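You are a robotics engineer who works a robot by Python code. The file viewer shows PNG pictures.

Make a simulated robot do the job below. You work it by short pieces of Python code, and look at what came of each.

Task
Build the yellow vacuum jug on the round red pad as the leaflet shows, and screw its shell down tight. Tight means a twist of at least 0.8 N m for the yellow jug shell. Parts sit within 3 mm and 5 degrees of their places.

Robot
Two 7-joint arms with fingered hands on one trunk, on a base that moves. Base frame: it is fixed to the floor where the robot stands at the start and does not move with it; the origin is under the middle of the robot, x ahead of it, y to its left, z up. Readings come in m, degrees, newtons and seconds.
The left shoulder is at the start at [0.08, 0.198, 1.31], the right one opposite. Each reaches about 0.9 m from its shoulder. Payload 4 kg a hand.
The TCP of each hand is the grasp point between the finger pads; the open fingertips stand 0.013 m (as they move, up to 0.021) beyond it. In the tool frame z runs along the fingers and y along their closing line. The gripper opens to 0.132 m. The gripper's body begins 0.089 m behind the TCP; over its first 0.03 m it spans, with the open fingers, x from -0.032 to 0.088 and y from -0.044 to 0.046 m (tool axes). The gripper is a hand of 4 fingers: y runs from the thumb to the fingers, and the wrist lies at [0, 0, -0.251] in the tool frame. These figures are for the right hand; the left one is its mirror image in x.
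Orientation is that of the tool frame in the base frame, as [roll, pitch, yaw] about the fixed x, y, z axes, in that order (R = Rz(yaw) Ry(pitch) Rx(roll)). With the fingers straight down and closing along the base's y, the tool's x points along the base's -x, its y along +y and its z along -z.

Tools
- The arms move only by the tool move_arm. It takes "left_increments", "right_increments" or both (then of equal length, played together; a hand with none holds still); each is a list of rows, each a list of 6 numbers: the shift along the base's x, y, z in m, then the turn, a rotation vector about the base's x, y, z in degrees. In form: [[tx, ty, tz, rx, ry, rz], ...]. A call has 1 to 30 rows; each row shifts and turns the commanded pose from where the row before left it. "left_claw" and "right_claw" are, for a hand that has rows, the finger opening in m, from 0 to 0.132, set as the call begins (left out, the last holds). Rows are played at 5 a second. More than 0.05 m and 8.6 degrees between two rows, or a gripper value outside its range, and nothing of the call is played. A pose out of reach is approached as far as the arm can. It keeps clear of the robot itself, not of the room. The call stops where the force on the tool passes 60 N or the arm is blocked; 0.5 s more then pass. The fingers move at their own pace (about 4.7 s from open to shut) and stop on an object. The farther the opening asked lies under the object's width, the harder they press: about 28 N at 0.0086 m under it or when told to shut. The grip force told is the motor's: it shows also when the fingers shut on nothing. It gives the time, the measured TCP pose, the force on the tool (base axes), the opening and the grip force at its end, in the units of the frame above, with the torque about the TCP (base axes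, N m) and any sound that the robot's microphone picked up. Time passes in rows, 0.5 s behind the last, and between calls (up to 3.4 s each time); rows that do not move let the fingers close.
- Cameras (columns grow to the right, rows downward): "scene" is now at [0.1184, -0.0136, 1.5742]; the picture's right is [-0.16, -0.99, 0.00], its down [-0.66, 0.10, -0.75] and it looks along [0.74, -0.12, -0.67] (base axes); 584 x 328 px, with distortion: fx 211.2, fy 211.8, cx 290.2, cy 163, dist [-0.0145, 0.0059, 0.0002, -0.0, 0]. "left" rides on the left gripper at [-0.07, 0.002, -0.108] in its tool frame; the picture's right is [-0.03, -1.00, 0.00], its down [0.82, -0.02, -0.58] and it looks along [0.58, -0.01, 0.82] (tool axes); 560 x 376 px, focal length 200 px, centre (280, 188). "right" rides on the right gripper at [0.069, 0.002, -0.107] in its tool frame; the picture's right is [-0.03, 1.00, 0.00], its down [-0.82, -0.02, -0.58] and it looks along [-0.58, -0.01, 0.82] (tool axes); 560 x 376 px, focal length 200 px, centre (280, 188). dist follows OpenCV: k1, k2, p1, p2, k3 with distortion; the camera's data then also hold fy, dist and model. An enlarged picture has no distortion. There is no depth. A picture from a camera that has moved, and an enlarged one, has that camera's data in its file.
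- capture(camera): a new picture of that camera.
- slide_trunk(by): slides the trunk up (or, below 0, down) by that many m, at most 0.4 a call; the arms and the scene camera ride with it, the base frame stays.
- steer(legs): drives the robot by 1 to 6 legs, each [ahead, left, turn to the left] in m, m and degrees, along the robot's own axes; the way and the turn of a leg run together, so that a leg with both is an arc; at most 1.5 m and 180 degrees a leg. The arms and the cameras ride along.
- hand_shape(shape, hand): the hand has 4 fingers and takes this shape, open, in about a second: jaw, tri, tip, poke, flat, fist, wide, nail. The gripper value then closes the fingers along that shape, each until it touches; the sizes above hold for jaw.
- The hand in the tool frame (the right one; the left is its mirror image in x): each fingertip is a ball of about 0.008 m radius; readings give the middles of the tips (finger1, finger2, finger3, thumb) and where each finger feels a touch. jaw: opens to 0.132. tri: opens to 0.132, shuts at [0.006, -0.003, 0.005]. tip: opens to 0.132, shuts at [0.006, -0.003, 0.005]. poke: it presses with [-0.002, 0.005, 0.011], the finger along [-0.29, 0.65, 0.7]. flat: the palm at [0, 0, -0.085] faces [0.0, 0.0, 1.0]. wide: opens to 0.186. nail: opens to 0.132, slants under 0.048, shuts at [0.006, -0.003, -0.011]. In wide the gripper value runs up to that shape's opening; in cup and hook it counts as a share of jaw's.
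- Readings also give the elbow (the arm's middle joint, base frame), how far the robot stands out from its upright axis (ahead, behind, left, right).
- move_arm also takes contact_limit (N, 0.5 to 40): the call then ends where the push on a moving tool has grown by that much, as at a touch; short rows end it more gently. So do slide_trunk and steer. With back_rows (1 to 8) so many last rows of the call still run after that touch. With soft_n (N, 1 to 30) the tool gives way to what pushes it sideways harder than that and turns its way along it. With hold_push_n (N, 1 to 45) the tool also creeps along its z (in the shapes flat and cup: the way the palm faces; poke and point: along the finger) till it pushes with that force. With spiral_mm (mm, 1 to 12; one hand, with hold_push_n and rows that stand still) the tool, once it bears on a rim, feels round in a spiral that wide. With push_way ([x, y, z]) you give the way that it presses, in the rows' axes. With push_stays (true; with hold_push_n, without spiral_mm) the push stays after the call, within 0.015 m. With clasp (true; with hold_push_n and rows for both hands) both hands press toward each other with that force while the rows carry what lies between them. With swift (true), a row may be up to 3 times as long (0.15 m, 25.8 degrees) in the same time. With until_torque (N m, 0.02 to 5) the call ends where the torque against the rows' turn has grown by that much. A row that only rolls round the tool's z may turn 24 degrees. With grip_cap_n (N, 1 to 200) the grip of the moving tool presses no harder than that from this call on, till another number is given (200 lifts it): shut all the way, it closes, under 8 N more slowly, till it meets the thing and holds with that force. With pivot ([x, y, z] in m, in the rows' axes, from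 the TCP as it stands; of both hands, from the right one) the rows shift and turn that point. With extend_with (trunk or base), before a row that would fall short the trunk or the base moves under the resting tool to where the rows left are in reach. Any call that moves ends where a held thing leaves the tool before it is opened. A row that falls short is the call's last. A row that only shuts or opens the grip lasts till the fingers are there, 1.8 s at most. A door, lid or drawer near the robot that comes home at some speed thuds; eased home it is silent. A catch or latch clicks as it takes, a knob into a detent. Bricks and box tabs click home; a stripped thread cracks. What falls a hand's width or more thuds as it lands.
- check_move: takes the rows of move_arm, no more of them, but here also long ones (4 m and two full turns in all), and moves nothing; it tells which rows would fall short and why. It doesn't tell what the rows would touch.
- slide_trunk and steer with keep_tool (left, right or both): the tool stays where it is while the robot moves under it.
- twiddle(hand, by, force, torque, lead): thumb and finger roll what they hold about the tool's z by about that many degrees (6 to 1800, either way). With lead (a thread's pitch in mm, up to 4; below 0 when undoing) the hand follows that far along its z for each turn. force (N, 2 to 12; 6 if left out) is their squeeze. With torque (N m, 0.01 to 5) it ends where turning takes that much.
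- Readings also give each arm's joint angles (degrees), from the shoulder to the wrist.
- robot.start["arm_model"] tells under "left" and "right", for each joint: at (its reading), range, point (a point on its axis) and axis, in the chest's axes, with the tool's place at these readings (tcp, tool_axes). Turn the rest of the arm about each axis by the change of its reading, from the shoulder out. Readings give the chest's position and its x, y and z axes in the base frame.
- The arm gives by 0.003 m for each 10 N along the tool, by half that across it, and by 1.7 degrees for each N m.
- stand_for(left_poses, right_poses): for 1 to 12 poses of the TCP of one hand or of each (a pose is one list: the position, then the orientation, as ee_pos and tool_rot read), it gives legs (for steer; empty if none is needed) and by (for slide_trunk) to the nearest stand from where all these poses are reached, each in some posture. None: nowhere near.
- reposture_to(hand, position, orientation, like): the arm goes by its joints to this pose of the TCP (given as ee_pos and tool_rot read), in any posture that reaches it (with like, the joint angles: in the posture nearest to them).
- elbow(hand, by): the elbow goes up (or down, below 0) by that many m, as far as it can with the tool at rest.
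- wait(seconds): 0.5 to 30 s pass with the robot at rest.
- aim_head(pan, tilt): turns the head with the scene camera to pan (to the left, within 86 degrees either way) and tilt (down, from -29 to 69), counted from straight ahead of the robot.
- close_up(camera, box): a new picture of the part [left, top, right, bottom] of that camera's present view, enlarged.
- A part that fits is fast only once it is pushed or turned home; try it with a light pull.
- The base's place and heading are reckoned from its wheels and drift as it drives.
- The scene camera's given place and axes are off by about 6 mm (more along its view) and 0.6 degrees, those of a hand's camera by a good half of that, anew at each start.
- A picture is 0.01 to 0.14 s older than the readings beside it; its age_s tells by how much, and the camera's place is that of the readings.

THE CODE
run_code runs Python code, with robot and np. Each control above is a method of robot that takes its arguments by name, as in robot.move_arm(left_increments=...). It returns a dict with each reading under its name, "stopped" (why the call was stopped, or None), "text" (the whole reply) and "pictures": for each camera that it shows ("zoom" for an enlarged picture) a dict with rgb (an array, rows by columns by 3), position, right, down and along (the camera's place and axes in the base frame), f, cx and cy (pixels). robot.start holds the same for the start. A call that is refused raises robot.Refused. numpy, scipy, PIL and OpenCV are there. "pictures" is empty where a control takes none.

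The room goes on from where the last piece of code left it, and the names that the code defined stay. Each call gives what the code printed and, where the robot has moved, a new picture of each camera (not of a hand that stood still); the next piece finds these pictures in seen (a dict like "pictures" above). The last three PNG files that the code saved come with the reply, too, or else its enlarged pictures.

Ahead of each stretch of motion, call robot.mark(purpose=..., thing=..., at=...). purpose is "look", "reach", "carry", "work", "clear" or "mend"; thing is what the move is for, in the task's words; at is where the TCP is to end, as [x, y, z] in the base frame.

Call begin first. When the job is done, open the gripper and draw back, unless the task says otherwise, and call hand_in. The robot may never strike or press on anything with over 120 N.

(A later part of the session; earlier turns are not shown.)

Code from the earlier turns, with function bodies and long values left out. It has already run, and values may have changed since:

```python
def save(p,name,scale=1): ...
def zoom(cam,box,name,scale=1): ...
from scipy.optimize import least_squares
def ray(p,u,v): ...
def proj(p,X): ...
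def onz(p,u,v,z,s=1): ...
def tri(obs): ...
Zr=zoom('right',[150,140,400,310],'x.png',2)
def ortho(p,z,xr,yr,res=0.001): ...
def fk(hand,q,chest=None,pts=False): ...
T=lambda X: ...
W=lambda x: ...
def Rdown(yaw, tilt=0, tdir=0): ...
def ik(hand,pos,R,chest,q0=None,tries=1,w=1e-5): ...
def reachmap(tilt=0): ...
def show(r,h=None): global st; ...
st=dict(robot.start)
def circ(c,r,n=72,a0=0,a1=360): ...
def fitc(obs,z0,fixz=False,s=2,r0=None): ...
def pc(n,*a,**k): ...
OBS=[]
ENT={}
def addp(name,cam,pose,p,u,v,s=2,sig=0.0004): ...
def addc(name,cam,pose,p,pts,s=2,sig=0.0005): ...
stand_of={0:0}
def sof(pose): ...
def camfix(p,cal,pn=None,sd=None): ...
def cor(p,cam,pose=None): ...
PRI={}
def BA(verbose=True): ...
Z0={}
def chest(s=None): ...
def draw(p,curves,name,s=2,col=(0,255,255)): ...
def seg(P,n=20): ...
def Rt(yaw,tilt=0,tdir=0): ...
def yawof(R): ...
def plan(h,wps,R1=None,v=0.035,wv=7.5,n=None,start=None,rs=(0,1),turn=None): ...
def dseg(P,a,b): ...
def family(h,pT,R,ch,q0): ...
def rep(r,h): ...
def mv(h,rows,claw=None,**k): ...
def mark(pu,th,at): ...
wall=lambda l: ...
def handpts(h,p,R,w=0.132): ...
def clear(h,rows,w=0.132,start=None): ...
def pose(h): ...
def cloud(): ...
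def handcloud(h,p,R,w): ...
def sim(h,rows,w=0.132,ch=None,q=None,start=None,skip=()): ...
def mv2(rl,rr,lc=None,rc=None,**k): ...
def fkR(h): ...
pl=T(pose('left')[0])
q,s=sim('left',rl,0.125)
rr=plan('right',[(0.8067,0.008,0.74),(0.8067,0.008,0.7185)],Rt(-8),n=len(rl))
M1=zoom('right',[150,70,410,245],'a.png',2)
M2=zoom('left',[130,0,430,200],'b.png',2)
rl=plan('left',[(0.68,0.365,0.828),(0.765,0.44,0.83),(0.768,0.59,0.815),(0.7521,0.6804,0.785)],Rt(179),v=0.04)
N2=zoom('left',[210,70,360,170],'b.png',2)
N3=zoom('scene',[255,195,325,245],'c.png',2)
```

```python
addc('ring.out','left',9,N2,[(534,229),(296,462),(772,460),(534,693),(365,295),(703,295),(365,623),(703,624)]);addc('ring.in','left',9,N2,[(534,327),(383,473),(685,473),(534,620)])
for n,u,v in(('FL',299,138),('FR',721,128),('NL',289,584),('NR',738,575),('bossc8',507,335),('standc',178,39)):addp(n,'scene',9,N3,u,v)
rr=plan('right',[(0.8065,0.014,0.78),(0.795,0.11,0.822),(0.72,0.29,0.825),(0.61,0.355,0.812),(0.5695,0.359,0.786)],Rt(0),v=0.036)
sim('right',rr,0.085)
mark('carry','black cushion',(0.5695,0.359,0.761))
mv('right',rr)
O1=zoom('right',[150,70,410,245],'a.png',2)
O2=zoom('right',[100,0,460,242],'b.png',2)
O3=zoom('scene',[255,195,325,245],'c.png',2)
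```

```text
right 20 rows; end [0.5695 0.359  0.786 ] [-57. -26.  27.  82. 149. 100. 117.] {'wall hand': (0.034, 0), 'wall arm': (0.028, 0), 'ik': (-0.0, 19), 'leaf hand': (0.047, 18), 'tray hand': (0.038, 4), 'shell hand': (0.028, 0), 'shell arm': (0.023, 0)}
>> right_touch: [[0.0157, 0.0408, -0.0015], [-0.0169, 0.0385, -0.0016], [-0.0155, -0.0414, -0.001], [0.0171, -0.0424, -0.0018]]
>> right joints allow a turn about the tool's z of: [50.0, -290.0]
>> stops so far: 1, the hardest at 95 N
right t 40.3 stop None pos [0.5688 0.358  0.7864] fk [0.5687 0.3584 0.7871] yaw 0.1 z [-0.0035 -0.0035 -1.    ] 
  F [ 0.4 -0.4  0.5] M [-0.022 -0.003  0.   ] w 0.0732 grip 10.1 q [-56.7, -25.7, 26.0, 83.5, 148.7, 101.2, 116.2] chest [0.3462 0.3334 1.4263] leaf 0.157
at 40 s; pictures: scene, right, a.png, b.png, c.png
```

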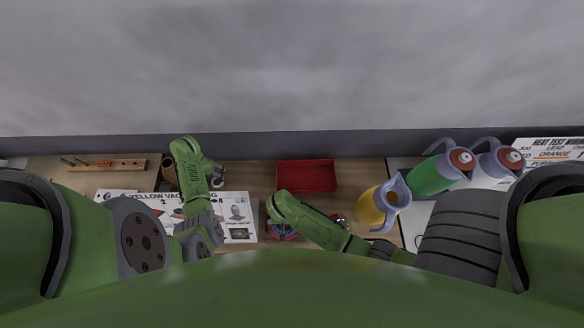

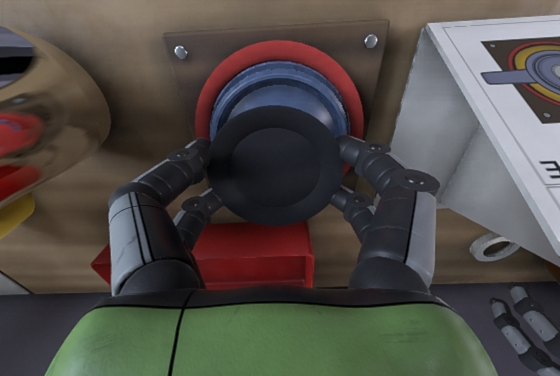

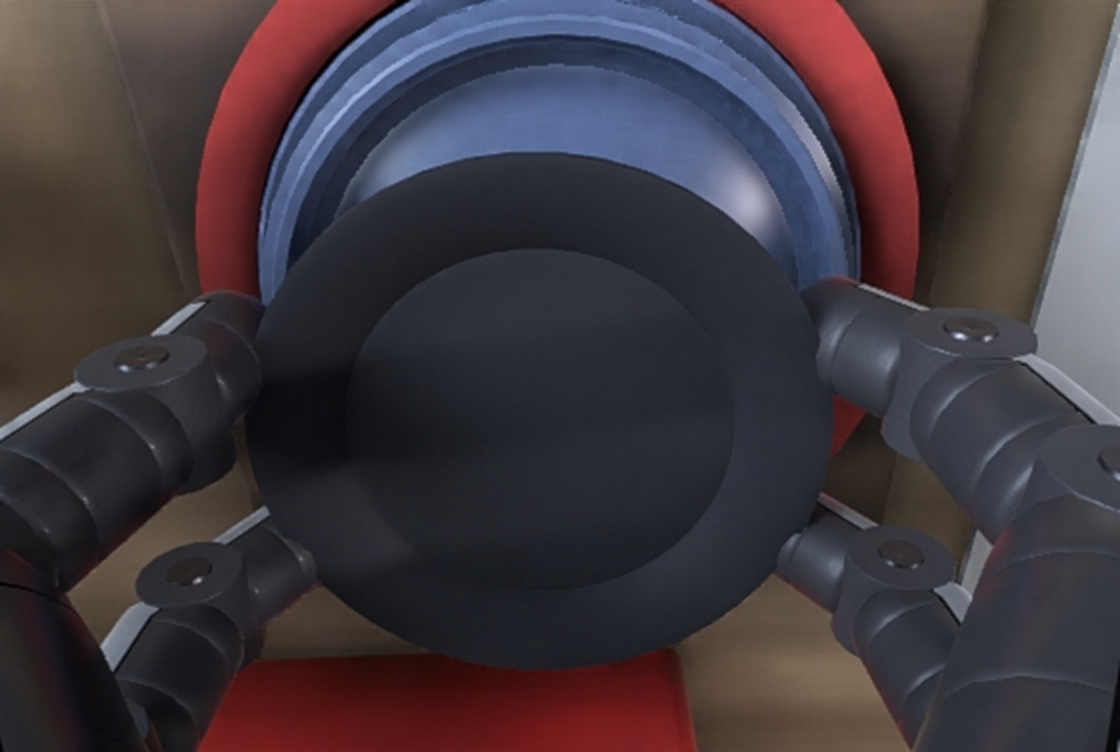

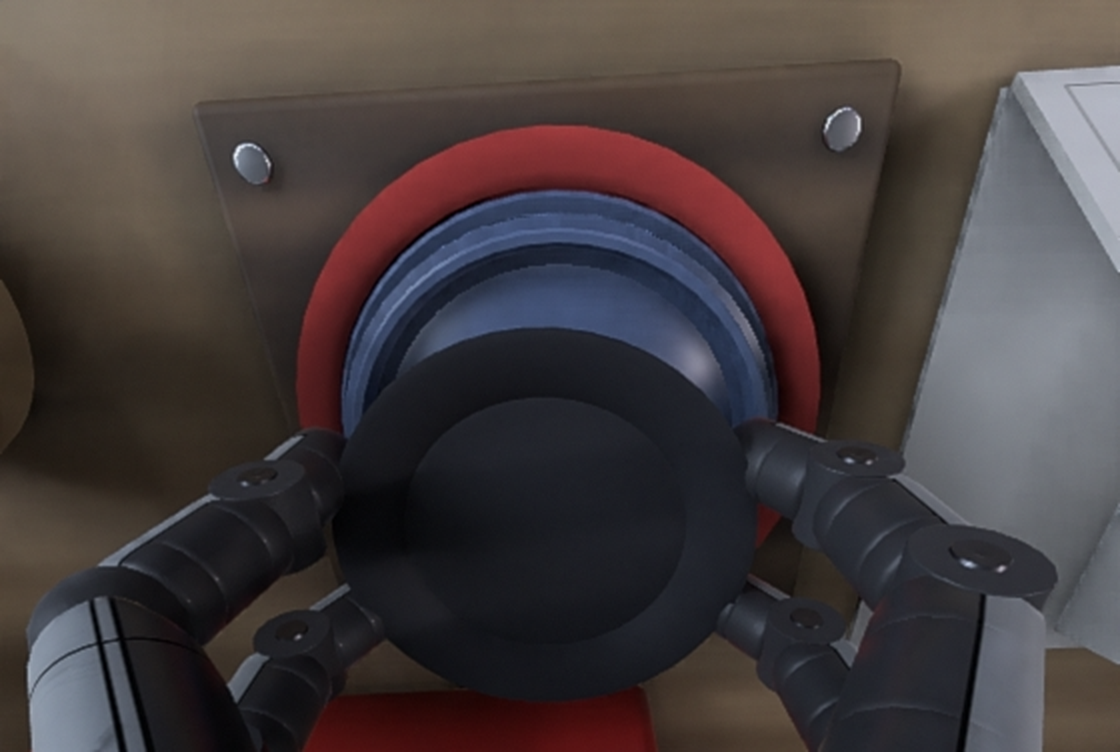

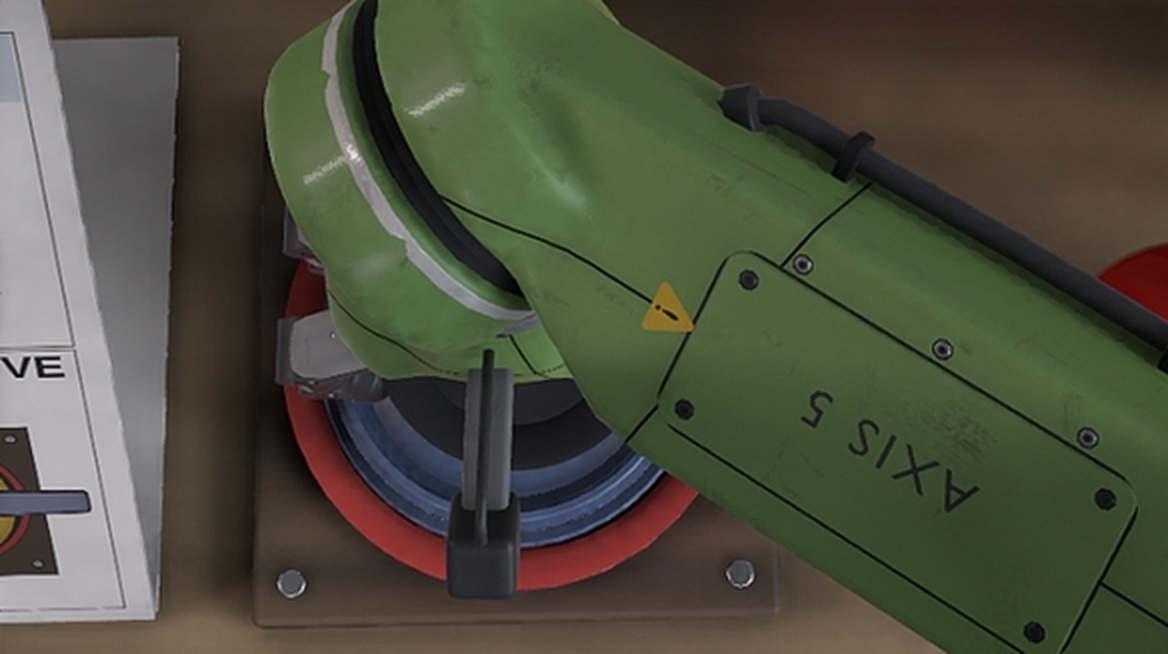

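```python
addp('NR','right',10,O2,252,163);addp('NL','right',10,O2,843,129)
addc('pad.out','right',10,O2,[(555,125),(297,385),(821,385),(370,205),(745,205)])
BA(['pad','bossc8','base3','cush','ring'])
def fitbody(obs,c0,s=2,tiltw=0.0):
    # obs: (pic,dz,r,pts)
    data=[(np.array([ray(p,u/s,v/s)[1] for u,v in pts]),np.array(p['position']),dz,r) for p,dz,r,pts in obs]
    def f(x):
        a=W([x[3],x[4],1]);a/=np.linalg.norm(a);out=[]
        for D,O,dz,r in data:
            c=W(x[:3])+a*dz;H=O+D*(((c-O)@a)/(D@a))[:,None];out.append(np.linalg.norm(H-c,axis=1)-r)
        return np.r_[np.concatenate(out),tiltw*x[3:]]
    r=least_squares(f,[*c0,0,0]);print('centre',r.x[:3],'tilt deg',np.degrees(r.x[3:]).round(2),'err',np.std(r.fun).round(5));return r.x
p=cor(O1,'right',10);ro,ri=ENT['cush.out'][1],ENT['cush.in'][1];dz=ENT['cush.in'][0]-ENT['cush.out'][0]
ob=[(p,0,ro,[(540,152),(246,415),(834,410),(545,669),(335,222),(750,228),(335,596),(750,597)]),(p,dz,ri,[(540,248),(347,415),(735,420),(545,590),(400,300),(680,298)])]
x=fitbody(ob,(0.57,0.358,0.787));fitbody(ob,(0.57,0.358,0.787),tiltw=1)
draw(p,[circ(W(x[:3]),ro),circ(W(x[:3])+[0,0,dz],ri)],'a.png')
```

```text
left [-0.0025 -0.0015  0.0025] [ 0.043   0.1449 -0.1469] -0.0009 +- [0.0004 0.0006 0.0009]
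right [ 0.0017  0.0014 -0.0093] [-0.0472  0.1594  0.014 ] 0.0001 +- [0.0006 0.0008 0.0011]
scene [0.0014 0.0017 0.0025] [-0.5301  0.1341  0.5755] -0.0002 +- [0.0018 0.0021 0.0031]
('sd', 0) [0.004  0.0035 0.0157]
pad [0.5692 0.3589] +- [0.0004 0.0004]
pad.in [0.7218 0.0641] +- [0.0011 0.0002]
ring [0.7516 0.6805] +- [0.0005 0.0004]
ring.out [0.7088 0.0299] +- [0.0007 0.0001]
ring.in [0.7089 0.019 ] +- [0.0007 0.0001]
ring.bot [0.699  0.0298] +- [0.0006 0.0003]
cush [0.806  0.0077] +- [0.0007 0.0008]
cush.out [0.716  0.0453] +- [0.0011 0.0002]
cush.in [0.71   0.0313] +- [0.0012 0.0001]
pad.out [0.725  0.0757] +- [0.0008 0.0002]
pad.in2 [0.723  0.0641] +- [0.0009 0.0002]
bossc8 [0.5691 0.3598 0.7481] +- [0.0005 0.0005 0.001 ]
base3 [0.5691 0.3595] +- [0.0006 0.0005]
base3.boss [0.7531 0.0231] +- [0.0019 0.0001]
base3.bossin [0.7529 0.0199] +- [0.002  0.0001]
rms 0.56 bad []
centre [0.5687 0.3566 0.7866] tilt deg [-1.26  0.35] err 0.00016
centre [0.5686 0.3566 0.7874] tilt deg [-0.  0.] err 0.00024
at 40 s; pictures: a.png
```

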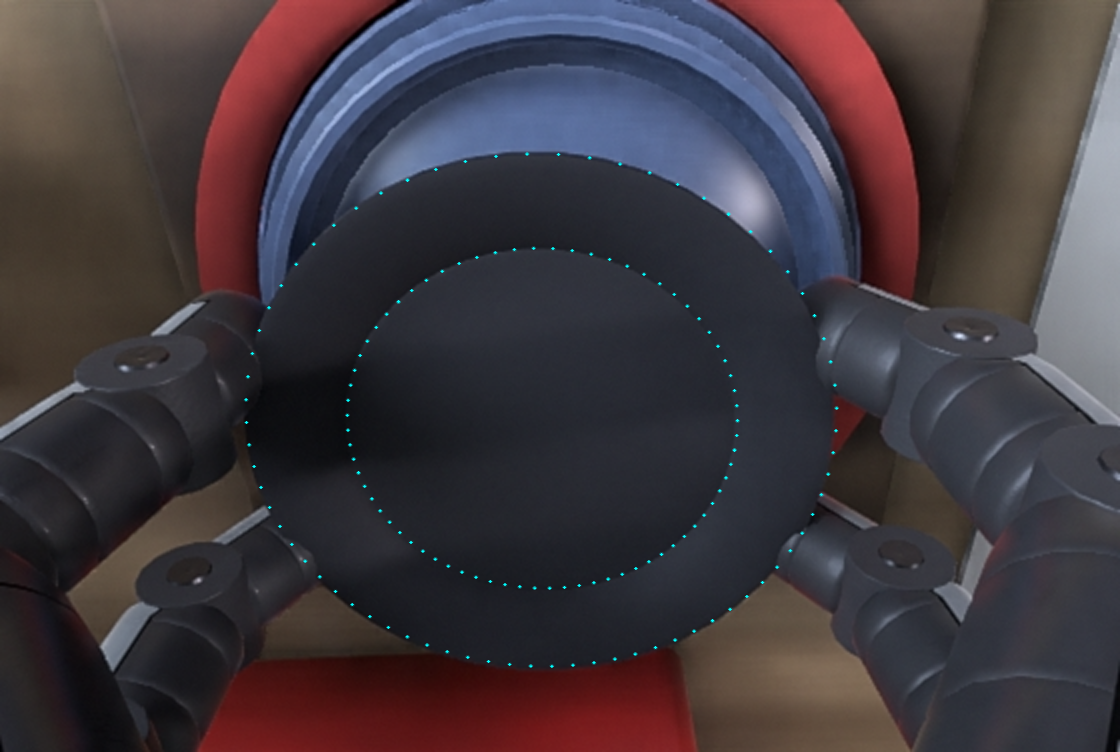

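```python
rows=[np.r_[W([0.0003,0.003,-0.005]),0,0,0],[0,0,-0.005,0,0,0],[0,0,-0.004,0,0,0]]+[[0,0,-0.0018,0,0,0]]*11
mv('right',rows,contact_limit=3)
Q1=zoom('right',[100,0,460,242],'a.png',2)
```

```text
>> right_touch: [[0.0159, 0.0406, -0.0017], [-0.0169, 0.0391, -0.0034], [-0.0154, -0.0423, -0.0018], [0.0174, -0.0423, -0.0009]]
>> right joints allow a turn about the tool's z of: [50.0, -290.0]
>> stops so far: 1, the hardest at 95 N
>> stopped in row 14 (right hand): the force on the tool changed by as much as was asked; the commanded pose now lies on the row's line, as far along as the tool got
right t 43.7 stop stopped in row 14 (right hand): the force on the tool changed by as much as was asked; the commanded pose now lies on the row's line, as far along as the tool got pos [0.5681 0.3606 0.7573] fk [0.5681 0.3605 0.7574] yaw 0.1 z [-0.0052 -0.0035 -1.    ] 
  F [-1.  -0.7 -1. ] M [0.016 0.012 0.02 ] w 0.0729 grip 10.0 q [-57.0, -22.1, 22.2, 78.8, 151.5, 94.9, 119.2] chest [0.3463 0.3334 1.4263] leaf 0.142
at 44 s; pictures: scene, right, a.png
```

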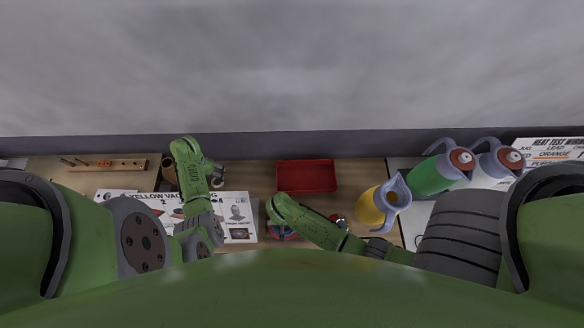

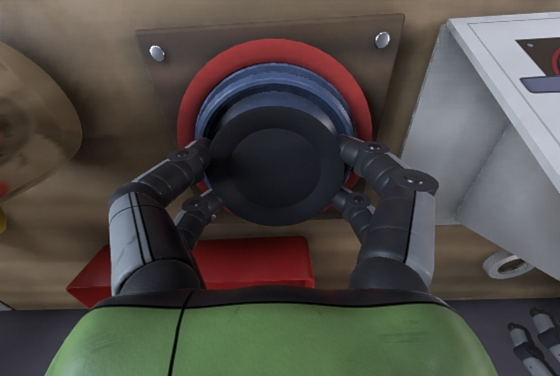

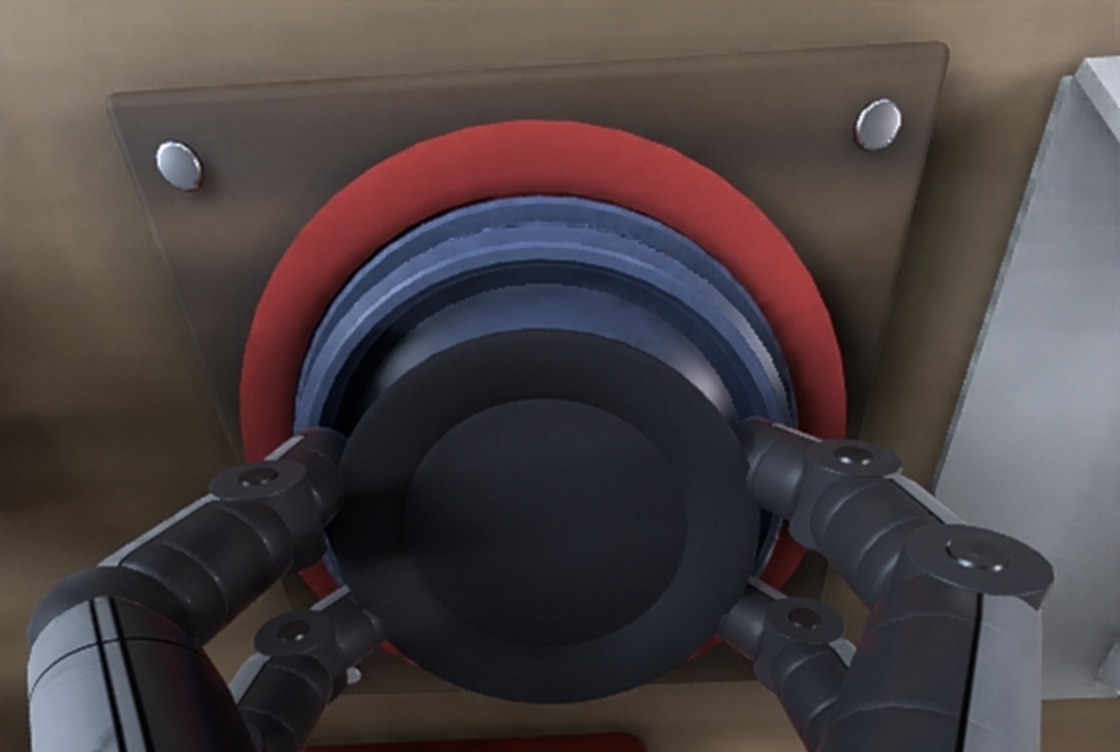

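```python
for b in(0.04,0.055,0.07,0.08):
    c,A=chest();ch=(c-b*A[:,0],A)
    q=np.array(st['left_joint angles'])
    for f in np.linspace(0,1,6): e,q=ik('left',*pose('left'),(c-f*b*A[:,0],A),q)
    print(b);sim('left',plan('left',[(0.7516,0.6805,0.7135)],v=0.02),0.078,ch=ch,q=q)
pr=T(pose('right')[0])
rr=np.r_[np.zeros((5,6)),plan('right',[(pr[0],pr[1]-0.002,0.80),(0.585,0.32,0.90),(0.60,0.23,0.945),(0.60,0.153,0.945)],Rt(0),v=0.04)]
sim('right',rr,0.10)
print(robot.check_move(right_increments=rr.tolist())['text'])
```

```text
0.04
left 6 rows; end [0.7516 0.6805 0.7135] [ 21.  14.   6.  46. 158.  79.  44.] {'ik': (-0.0, 5), 'leaf hand': (0.05, 0), 'leaf arm': (0.008, 5), 'vase hand': (0.025, 5)}
0.055
left 6 rows; end [0.7516 0.6805 0.7135] [ 20.  19.   4.  42. 158.  77.  46.] {'ik': (-0.0, 5), 'leaf hand': (0.05, 0), 'leaf arm': (0.012, 5), 'vase hand': (0.025, 5)}
0.07
left 6 rows; end [0.7516 0.6805 0.7135] [ 20.  23.   3.  36. 159.  74.  48.] {'ik': (-0.0, 5), 'leaf hand': (0.05, 0), 'leaf arm': (0.016, 5), 'vase hand': (0.025, 5)}
0.08
left 6 rows; end [0.7516 0.6805 0.7135] [ 19.  28.  -0.  33. 160.  71.  49.] {'ik': (-0.0, 5), 'leaf hand': (0.05, 0), 'leaf arm': (0.019, 5), 'vase hand': (0.025, 5)}
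right 17 rows; end [0.6   0.153 0.945] [ -4. -59.  51. 110. 135. 127.  50.] {'ik': (-0.0, 16), 'leaf hand': (0.044, 4), 'shell hand': (0.047, 16), 'flask hand': (0.044, 13)}
every row is in reach
right fingertips at the last pose, as now bent (base frame): [[0.589, -0.178, 0.939], [0.618, -0.199, 0.939], [0.569, -0.269, 0.939], [0.536, -0.251, 0.939]]
at 44 s; pictures: scene
```

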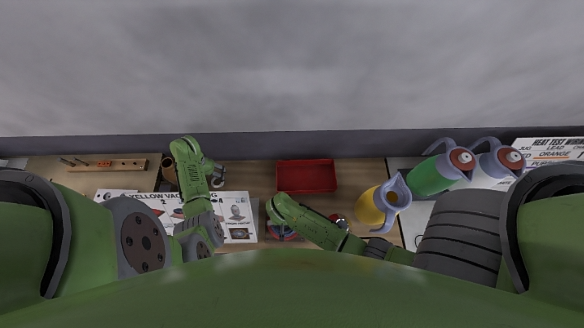

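```python
rr=np.r_[np.zeros((5,6)),plan('right',[(pr[0],pr[1]-0.002,0.80),(0.59,0.32,0.90),(0.61,0.23,0.942),(0.613,0.154,0.942)],Rt(0),v=0.04)]
mark('clear','black cushion',(0.613,0.154,0.942))
mv('right',rr,claw=0.098)
R1=zoom('scene',[255,195,325,245],'a.png',2)
R2=zoom('right',[340,10,540,145],'b.png',2)
```

```text
>> right joints allow a turn about the tool's z of: [130.0, -220.0]
>> stops so far: 1, the hardest at 95 N
right t 48.6 stop None pos [0.6149 0.1542 0.9427] fk [0.6138 0.1553 0.9441] yaw 0.2 z [ 0.0035  0.0035 -1.    ] 
  F [-0.1  0.1  0.1] M [ 0.027  0.031 -0.02 ] w 0.0958 grip 0.1 q [-4.1, -53.6, 47.0, 111.0, 132.4, 131.4, 46.9] chest [0.3461 0.3342 1.425 ] leaf 0.400
at 49 s; pictures: scene, right, a.png, b.png
```

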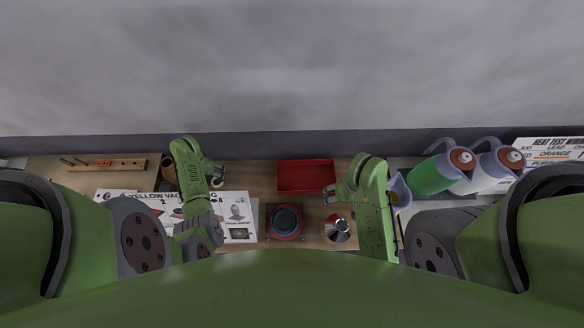

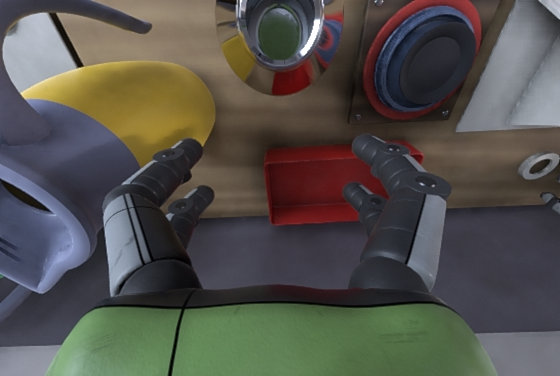

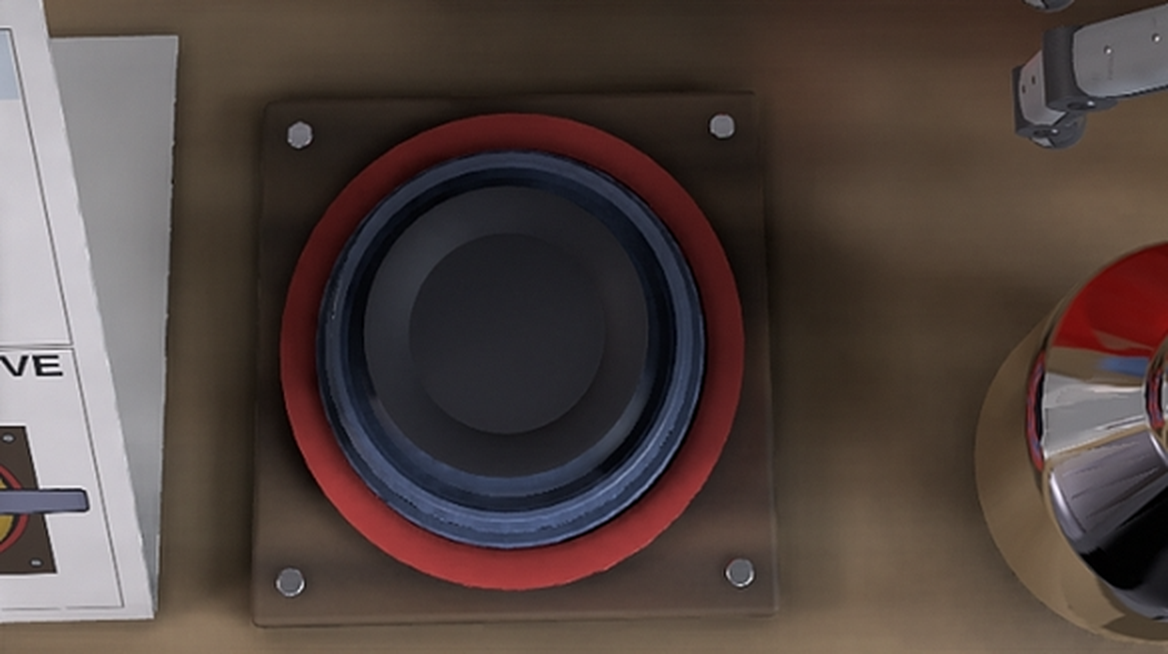

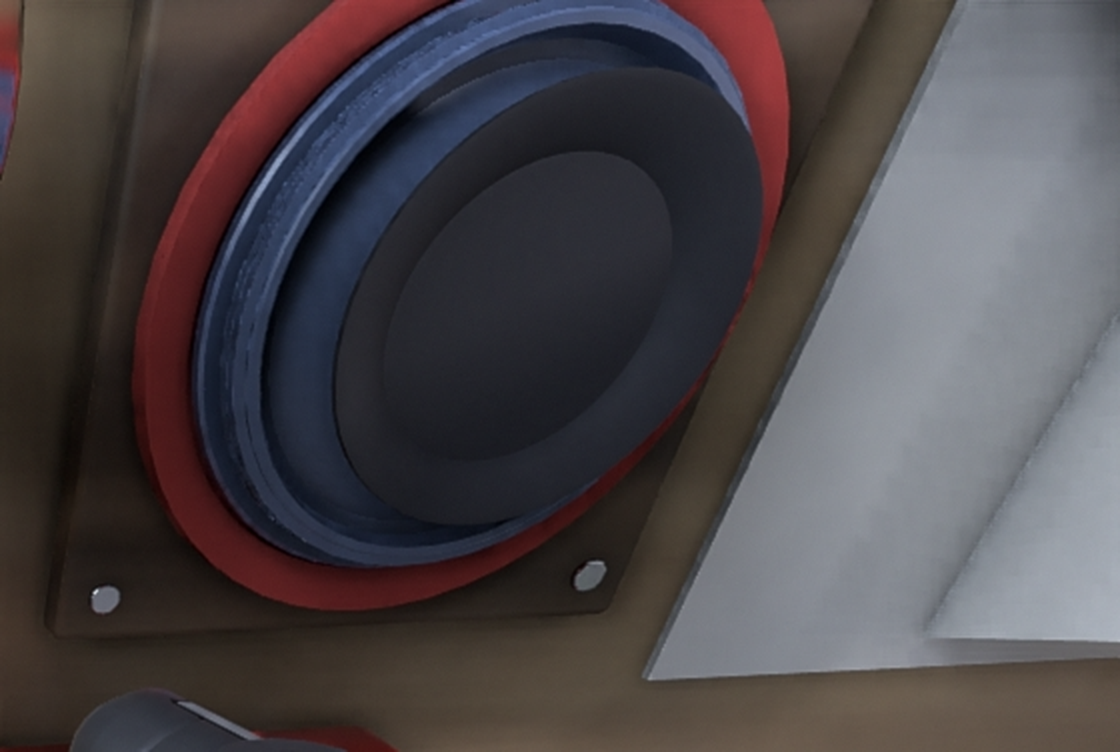

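```python
for n,u,v in(('FL',299,135),('FR',722,126),('NL',290,582),('NR',739,572),('standc',178,36)):addp(n,'scene',11,R1,u,v)
for n,u,v in(('FL',591,575),('FR',105,599),('standc',650,680)):addp(n,'right',11,R2,u,v)
BA(['pad'])
ps=cor(R1,'scene',11);p=cor(R2,'right',11)
x=fitbody([(ps,0,ro,[(365,330),(648,330),(506,476),(506,186)]),(ps,dz,ri,[(409,333),(507,233),(507,434),(606,333)]),(p,0,ro,[(650,68),(762,205),(470,524),(336,385),(420,185),(660,432),(530,100)]),(p,dz,ri,[(585,151),(672,240),(475,462),(385,370),(450,222),(610,385)])],(0.57,0.359,0.76))
R3=zoom('right',[190,0,370,120],'a.png',2)
R4=zoom('right',[0,0,300,300],'b.png',2)
R5=zoom('scene',[315,205,365,245],'c.png',2)
```

```text
left [-0.0025 -0.0015  0.0025] [ 0.0476  0.145  -0.1443] -0.0008 +- [0.0004 0.0006 0.0009]
right [ 0.0018  0.0016 -0.0093] [-0.0422  0.1572  0.0089] 0.0004 +- [0.0006 0.0008 0.0011]
scene [0.0015 0.0017 0.0024] [-0.5241  0.126   0.5812] -0.0004 +- [0.0018 0.0021 0.0031]
('sd', 0) [0.0039 0.0034 0.0156]
pad [0.5692 0.3589] +- [0.0004 0.0004]
pad.in [0.7218 0.0641] +- [0.0011 0.0002]
pad.out [0.725  0.0757] +- [0.0008 0.0002]
pad.in2 [0.723  0.0641] +- [0.0009 0.0002]
rms 0.56 bad []
centre [0.5687 0.3601 0.7593] tilt deg [-0.33  0.71] err 0.00041
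at 49 s; pictures: a.png, b.png, c.png
```

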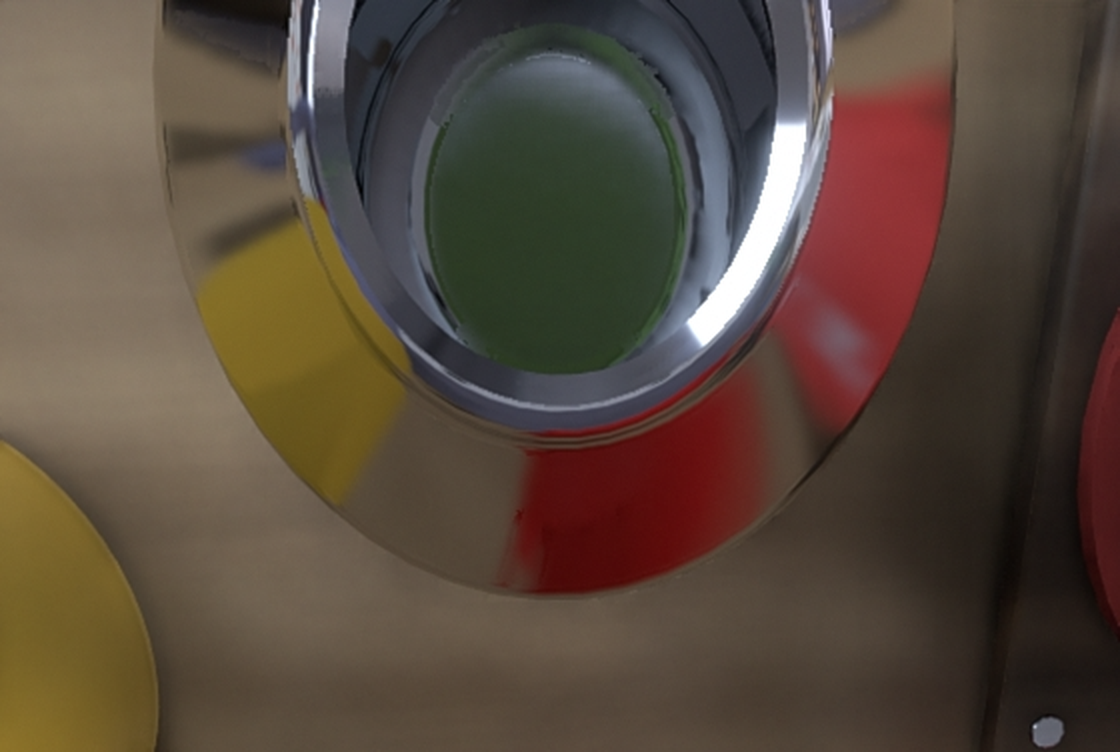

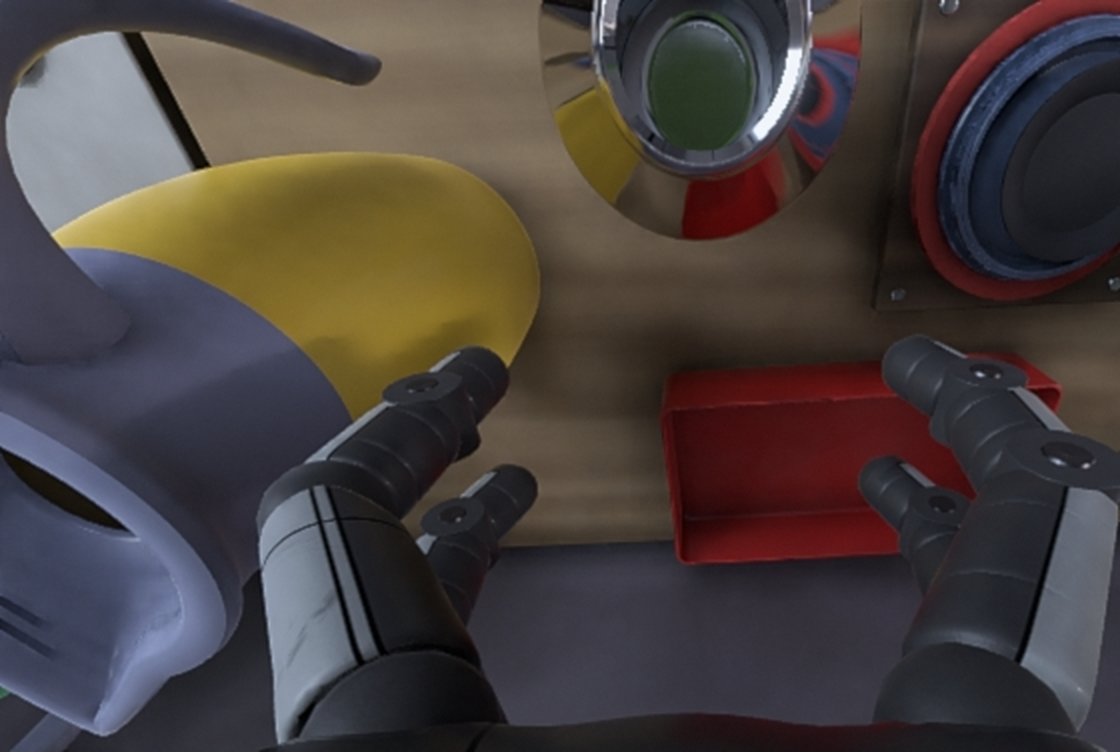

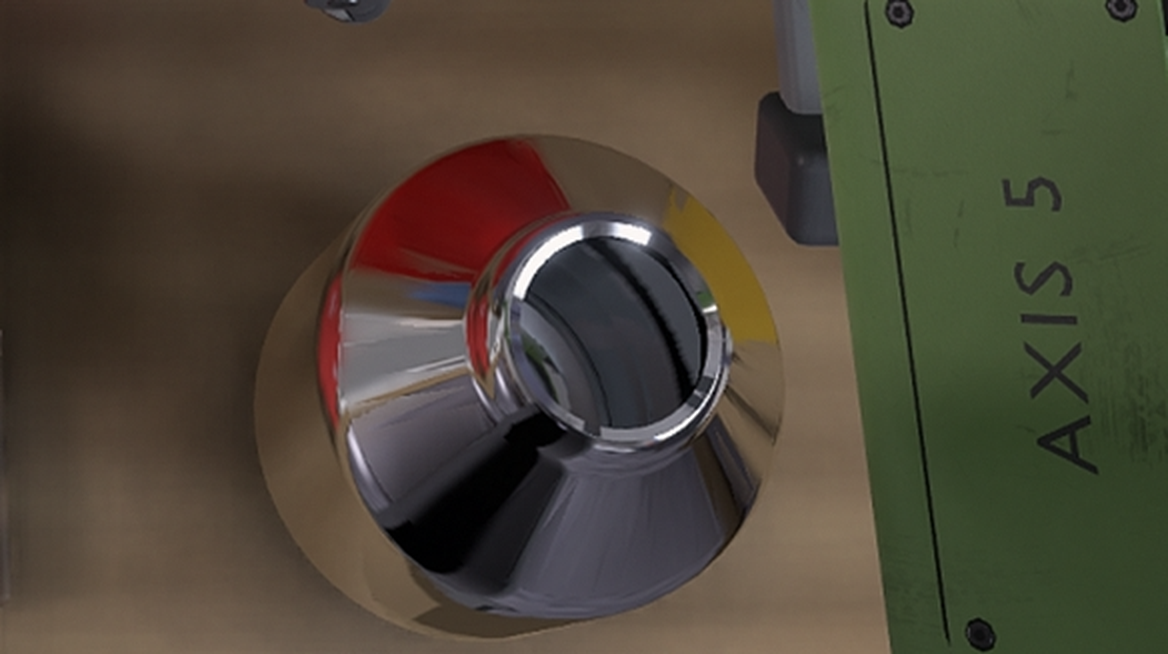

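```python
addc('flask.in','right',11,R3,[(345,60),(778,70),(555,374),(400,283),(715,290),(355,175),(765,190)])
addc('flask.top','right',11,R3,[(289,70),(833,70),(555,431),(400,355),(720,355)],sig=0.001)
addc('flask.sh','right',11,R3,[(153,80),(957,80),(550,600),(250,420),(855,420),(380,545),(730,545)],sig=0.001)
addc('flask.in','scene',11,R5,[(608,238),(520,330),(708,340),(617,429),(676,267),(550,398)])
addc('shell.seam','right',11,R4,[(70,248),(180,270),(290,340),(350,415)],sig=0.001)
addc('shell.bot','right',11,R4,[(460,168),(520,222),(540,285),(515,355)],sig=0.001)
addp('spout','right',11,R4,103,736,sig=0.002)
BA(['flask','shell','spout'])
mark('reach','glass flask',(0.533,0.153,0.94))
rep(robot.steer(legs=[[-0.08,0,0]],keep_tool='left'),'both');print(st['robot x, y, heading'])
S1=zoom('right',[190,70,370,190],'a.png',2)
S2=zoom('right',[330,30,500,145],'b.png',2)
S3=zoom('scene',[255,180,365,240],'c.png',2)
```

```text
left [-0.0024 -0.0018  0.003 ] [ 0.0599  0.1312 -0.1506] -0.0007 +- [0.0004 0.0006 0.0009]
right [ 0.0015  0.0012 -0.0082] [-0.0178  0.1896  0.0411] -0.0007 +- [0.0006 0.0008 0.0011]
scene [0.0024 0.0018 0.0021] [-0.5316  0.0791  0.6074] 0.0003 +- [0.0017 0.0019 0.003 ]
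('sd', 0) [0.0034 0.0034 0.0149]
shell [ 0.6222 -0.0164] +- [0.0008 0.0009]
shell.hole [0.9419 0.0204] +- [0.0013 0.0003]
shell.seam [0.9068 0.0538] +- [0.0014 0.0005]
shell.bot [0.7006 0.0643] +- [0.001  0.0007]
spout [ 0.7041 -0.0424  0.971 ] +- [0.0014 0.0023 0.0021]
shell.rim [0.9701 0.0534] +- [0.0013 0.0004]
flask [0.5297 0.1583] +- [0.0007 0.0007]
flask.in [0.9105 0.0194] +- [0.0019 0.0001]
flask.top [0.9117 0.0234] +- [0.0022 0.0002]
flask.sh [0.8452 0.0525] +- [0.0028 0.0005]
flask.bot [0.7185 0.0509] +- [0.0044 0.0007]
rms 0.61 bad [('shell.bot', 'right', 11, np.float64(0.0065))]
>> stops so far: 1, the hardest at 95 N
left t 50.7 stop None pos [0.7507 0.6823 0.7857] fk [0.7498 0.6814 0.7858] yaw 178.8 z [-0.0018 -0.0017 -1.    ] 
  F [0.3 0.1 0.4] M [0.027 0.031 0.03 ] w 0.0781 grip 0.0 q [19.3, 11.8, 15.6, 52.2, 151.1, 95.5, 39.8] chest [0.2645 0.3318 1.4244] leaf 0.097
right t 50.7 stop None pos [0.5343 0.1525 0.942 ] fk [0.5336 0.1532 0.9427] yaw 0.2 z [ 0.0017  0.     -1.    ] 
  F [0.8 0.1 0. ] M [ 0.006 -0.008 -0.07 ] w 0.0958 grip 0.0 q [-4.4, -53.4, 47.0, 110.7, 132.3, 131.2, 47.3] chest [0.2645 0.3318 1.4244] leaf 0.413
[0.4073, 0.1196, -34.3]
at 51 s; pictures: scene, right, a.png, b.png, c.png
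```

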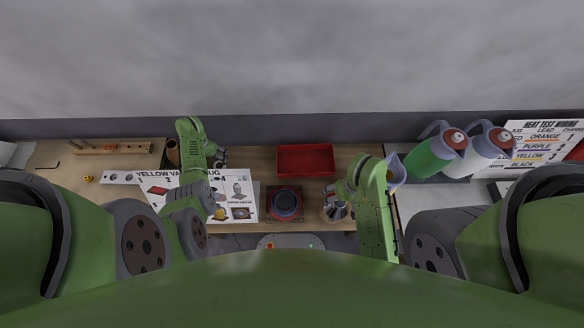

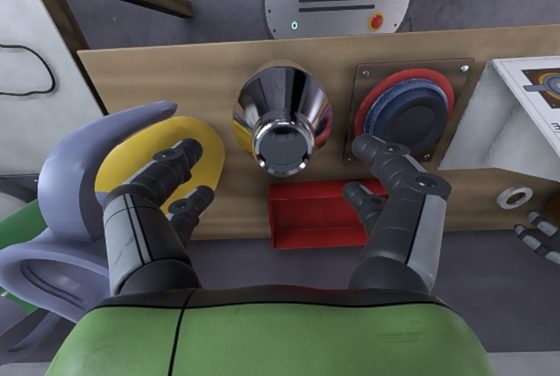

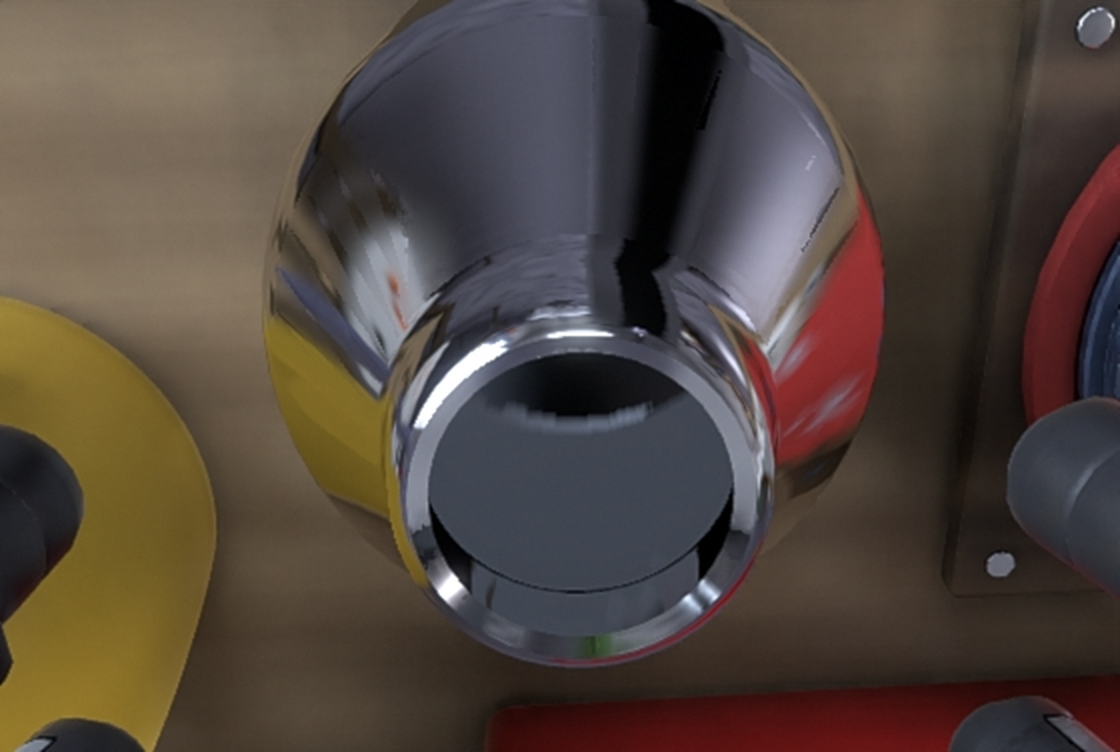

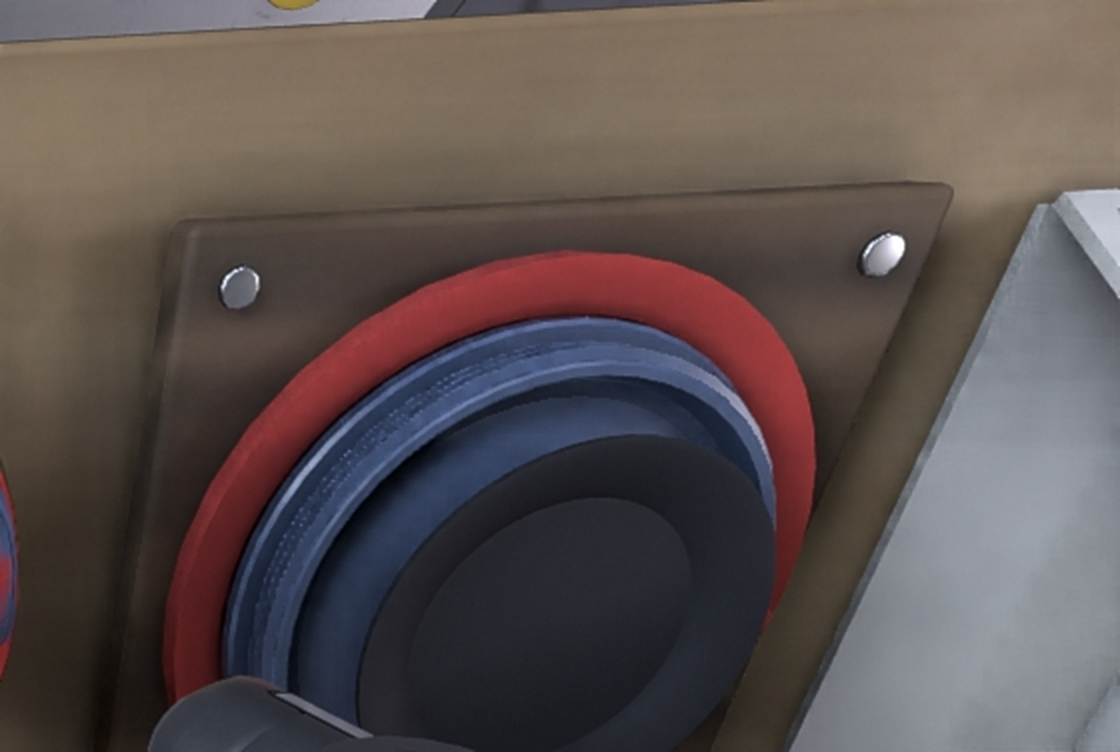

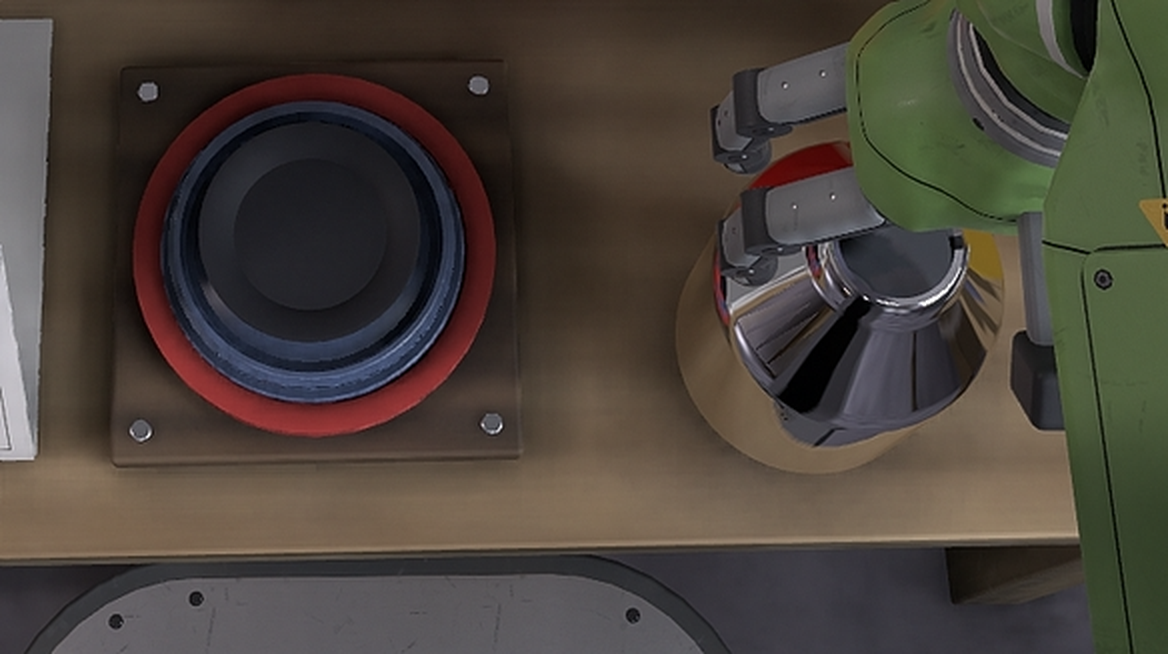

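```python
for k in range(12,30): stand_of[k]=2
REFSTAND=2
for n,u,v in(('FL',148,91),('FR',479,85),('NL',140,430),('NR',491,423),('standc',52,20)):addp(n,'scene',12,S3,u,v)
addp('NR','right',12,S2,240,287);addp('NL','right',12,S2,884,254);addp('FR','right',12,S1,1000,564)
addc('flask.in','right',12,S1,[(582,351),(429,492),(735,492),(582,636),(472,394),(690,392),(472,593),(690,594)])
addc('flask.top','right',12,S1,[(582,667),(398,492),(766,492)],sig=0.001)
addc('flask.sh','right',12,S1,[(263,300),(885,300),(315,478),(830,475)],sig=0.001)
OBS[:]=[o for o in OBS if not(o['n']=='shell.bot' and o['pose']==11)]
addc('shell.bot','right',11,R4,[(520,222),(540,285),(515,355)],sig=0.001)
addc('shell.bot','right',12,S1,[(216,520),(190,430),(205,590)],sig=0.001)
S4=zoom('left',[210,70,360,170],'b.png',2)
BA(['flask','shell','pad','ring'])
c=ENT['flask'];p=cor(Zr,'right',0)
draw(p,[circ([*c,z],r) for z,r in((0.911,0.0234),(0.895,0.025),(0.885,0.029),(0.845,0.0525),(0.72,0.052),(0.699,0.031))],'a.png')
S5=zoom('scene',[228,180,250,204],'c.png',2)
```

```text
left [-0.0024 -0.0018  0.0029] [ 0.061   0.1253 -0.1525] -0.0006 +- [0.0004 0.0006 0.0008]
right [ 0.0015  0.0012 -0.0084] [-0.0193  0.1952  0.0485] -0.0003 +- [0.0006 0.0008 0.001 ]
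scene [0.0027 0.002  0.0022] [-0.5129  0.0624  0.6026] 0.0001 +- [0.0016 0.0018 0.0029]
('sd', 1) [-0.0003 -0.0005  0.0001]
('sd', 0) [0.003  0.0028 0.0148]
pad [0.5692 0.3582] +- [0.0008 0.0008]
pad.in [0.721  0.0641] +- [0.0011 0.0002]
ring [0.7516 0.6799] +- [0.0009 0.001 ]
ring.out [0.7083 0.0299] +- [0.0007 0.0001]
ring.in [0.7084 0.019 ] +- [0.0007 0.0001]
ring.bot [0.6987 0.0299] +- [0.0006 0.0003]
shell [ 0.6222 -0.017 ] +- [0.0012 0.0011]
shell.hole [0.9419 0.0204] +- [0.0013 0.0003]
shell.seam [0.9068 0.0538] +- [0.0014 0.0005]
shell.bot [0.7006 0.0644] +- [0.0009 0.0007]
shell.rim [0.9702 0.0534] +- [0.0013 0.0004]
flask [0.5298 0.1577] +- [0.0009 0.0009]
flask.in [0.9108 0.0194] +- [0.0013 0.0001]
flask.top [0.9122 0.0234] +- [0.0016 0.0002]
flask.sh [0.846  0.0524] +- [0.0022 0.0005]
flask.bot [0.7186 0.0508] +- [0.0044 0.0007]
pad.out [0.7241 0.0757] +- [0.0008 0.0002]
pad.in2 [0.7222 0.0642] +- [0.0008 0.0002]
rms 0.59 bad [('shell.bot', 'right', 11, np.float64(0.0066))]
at 51 s; pictures: b.png, a.png, c.png
```

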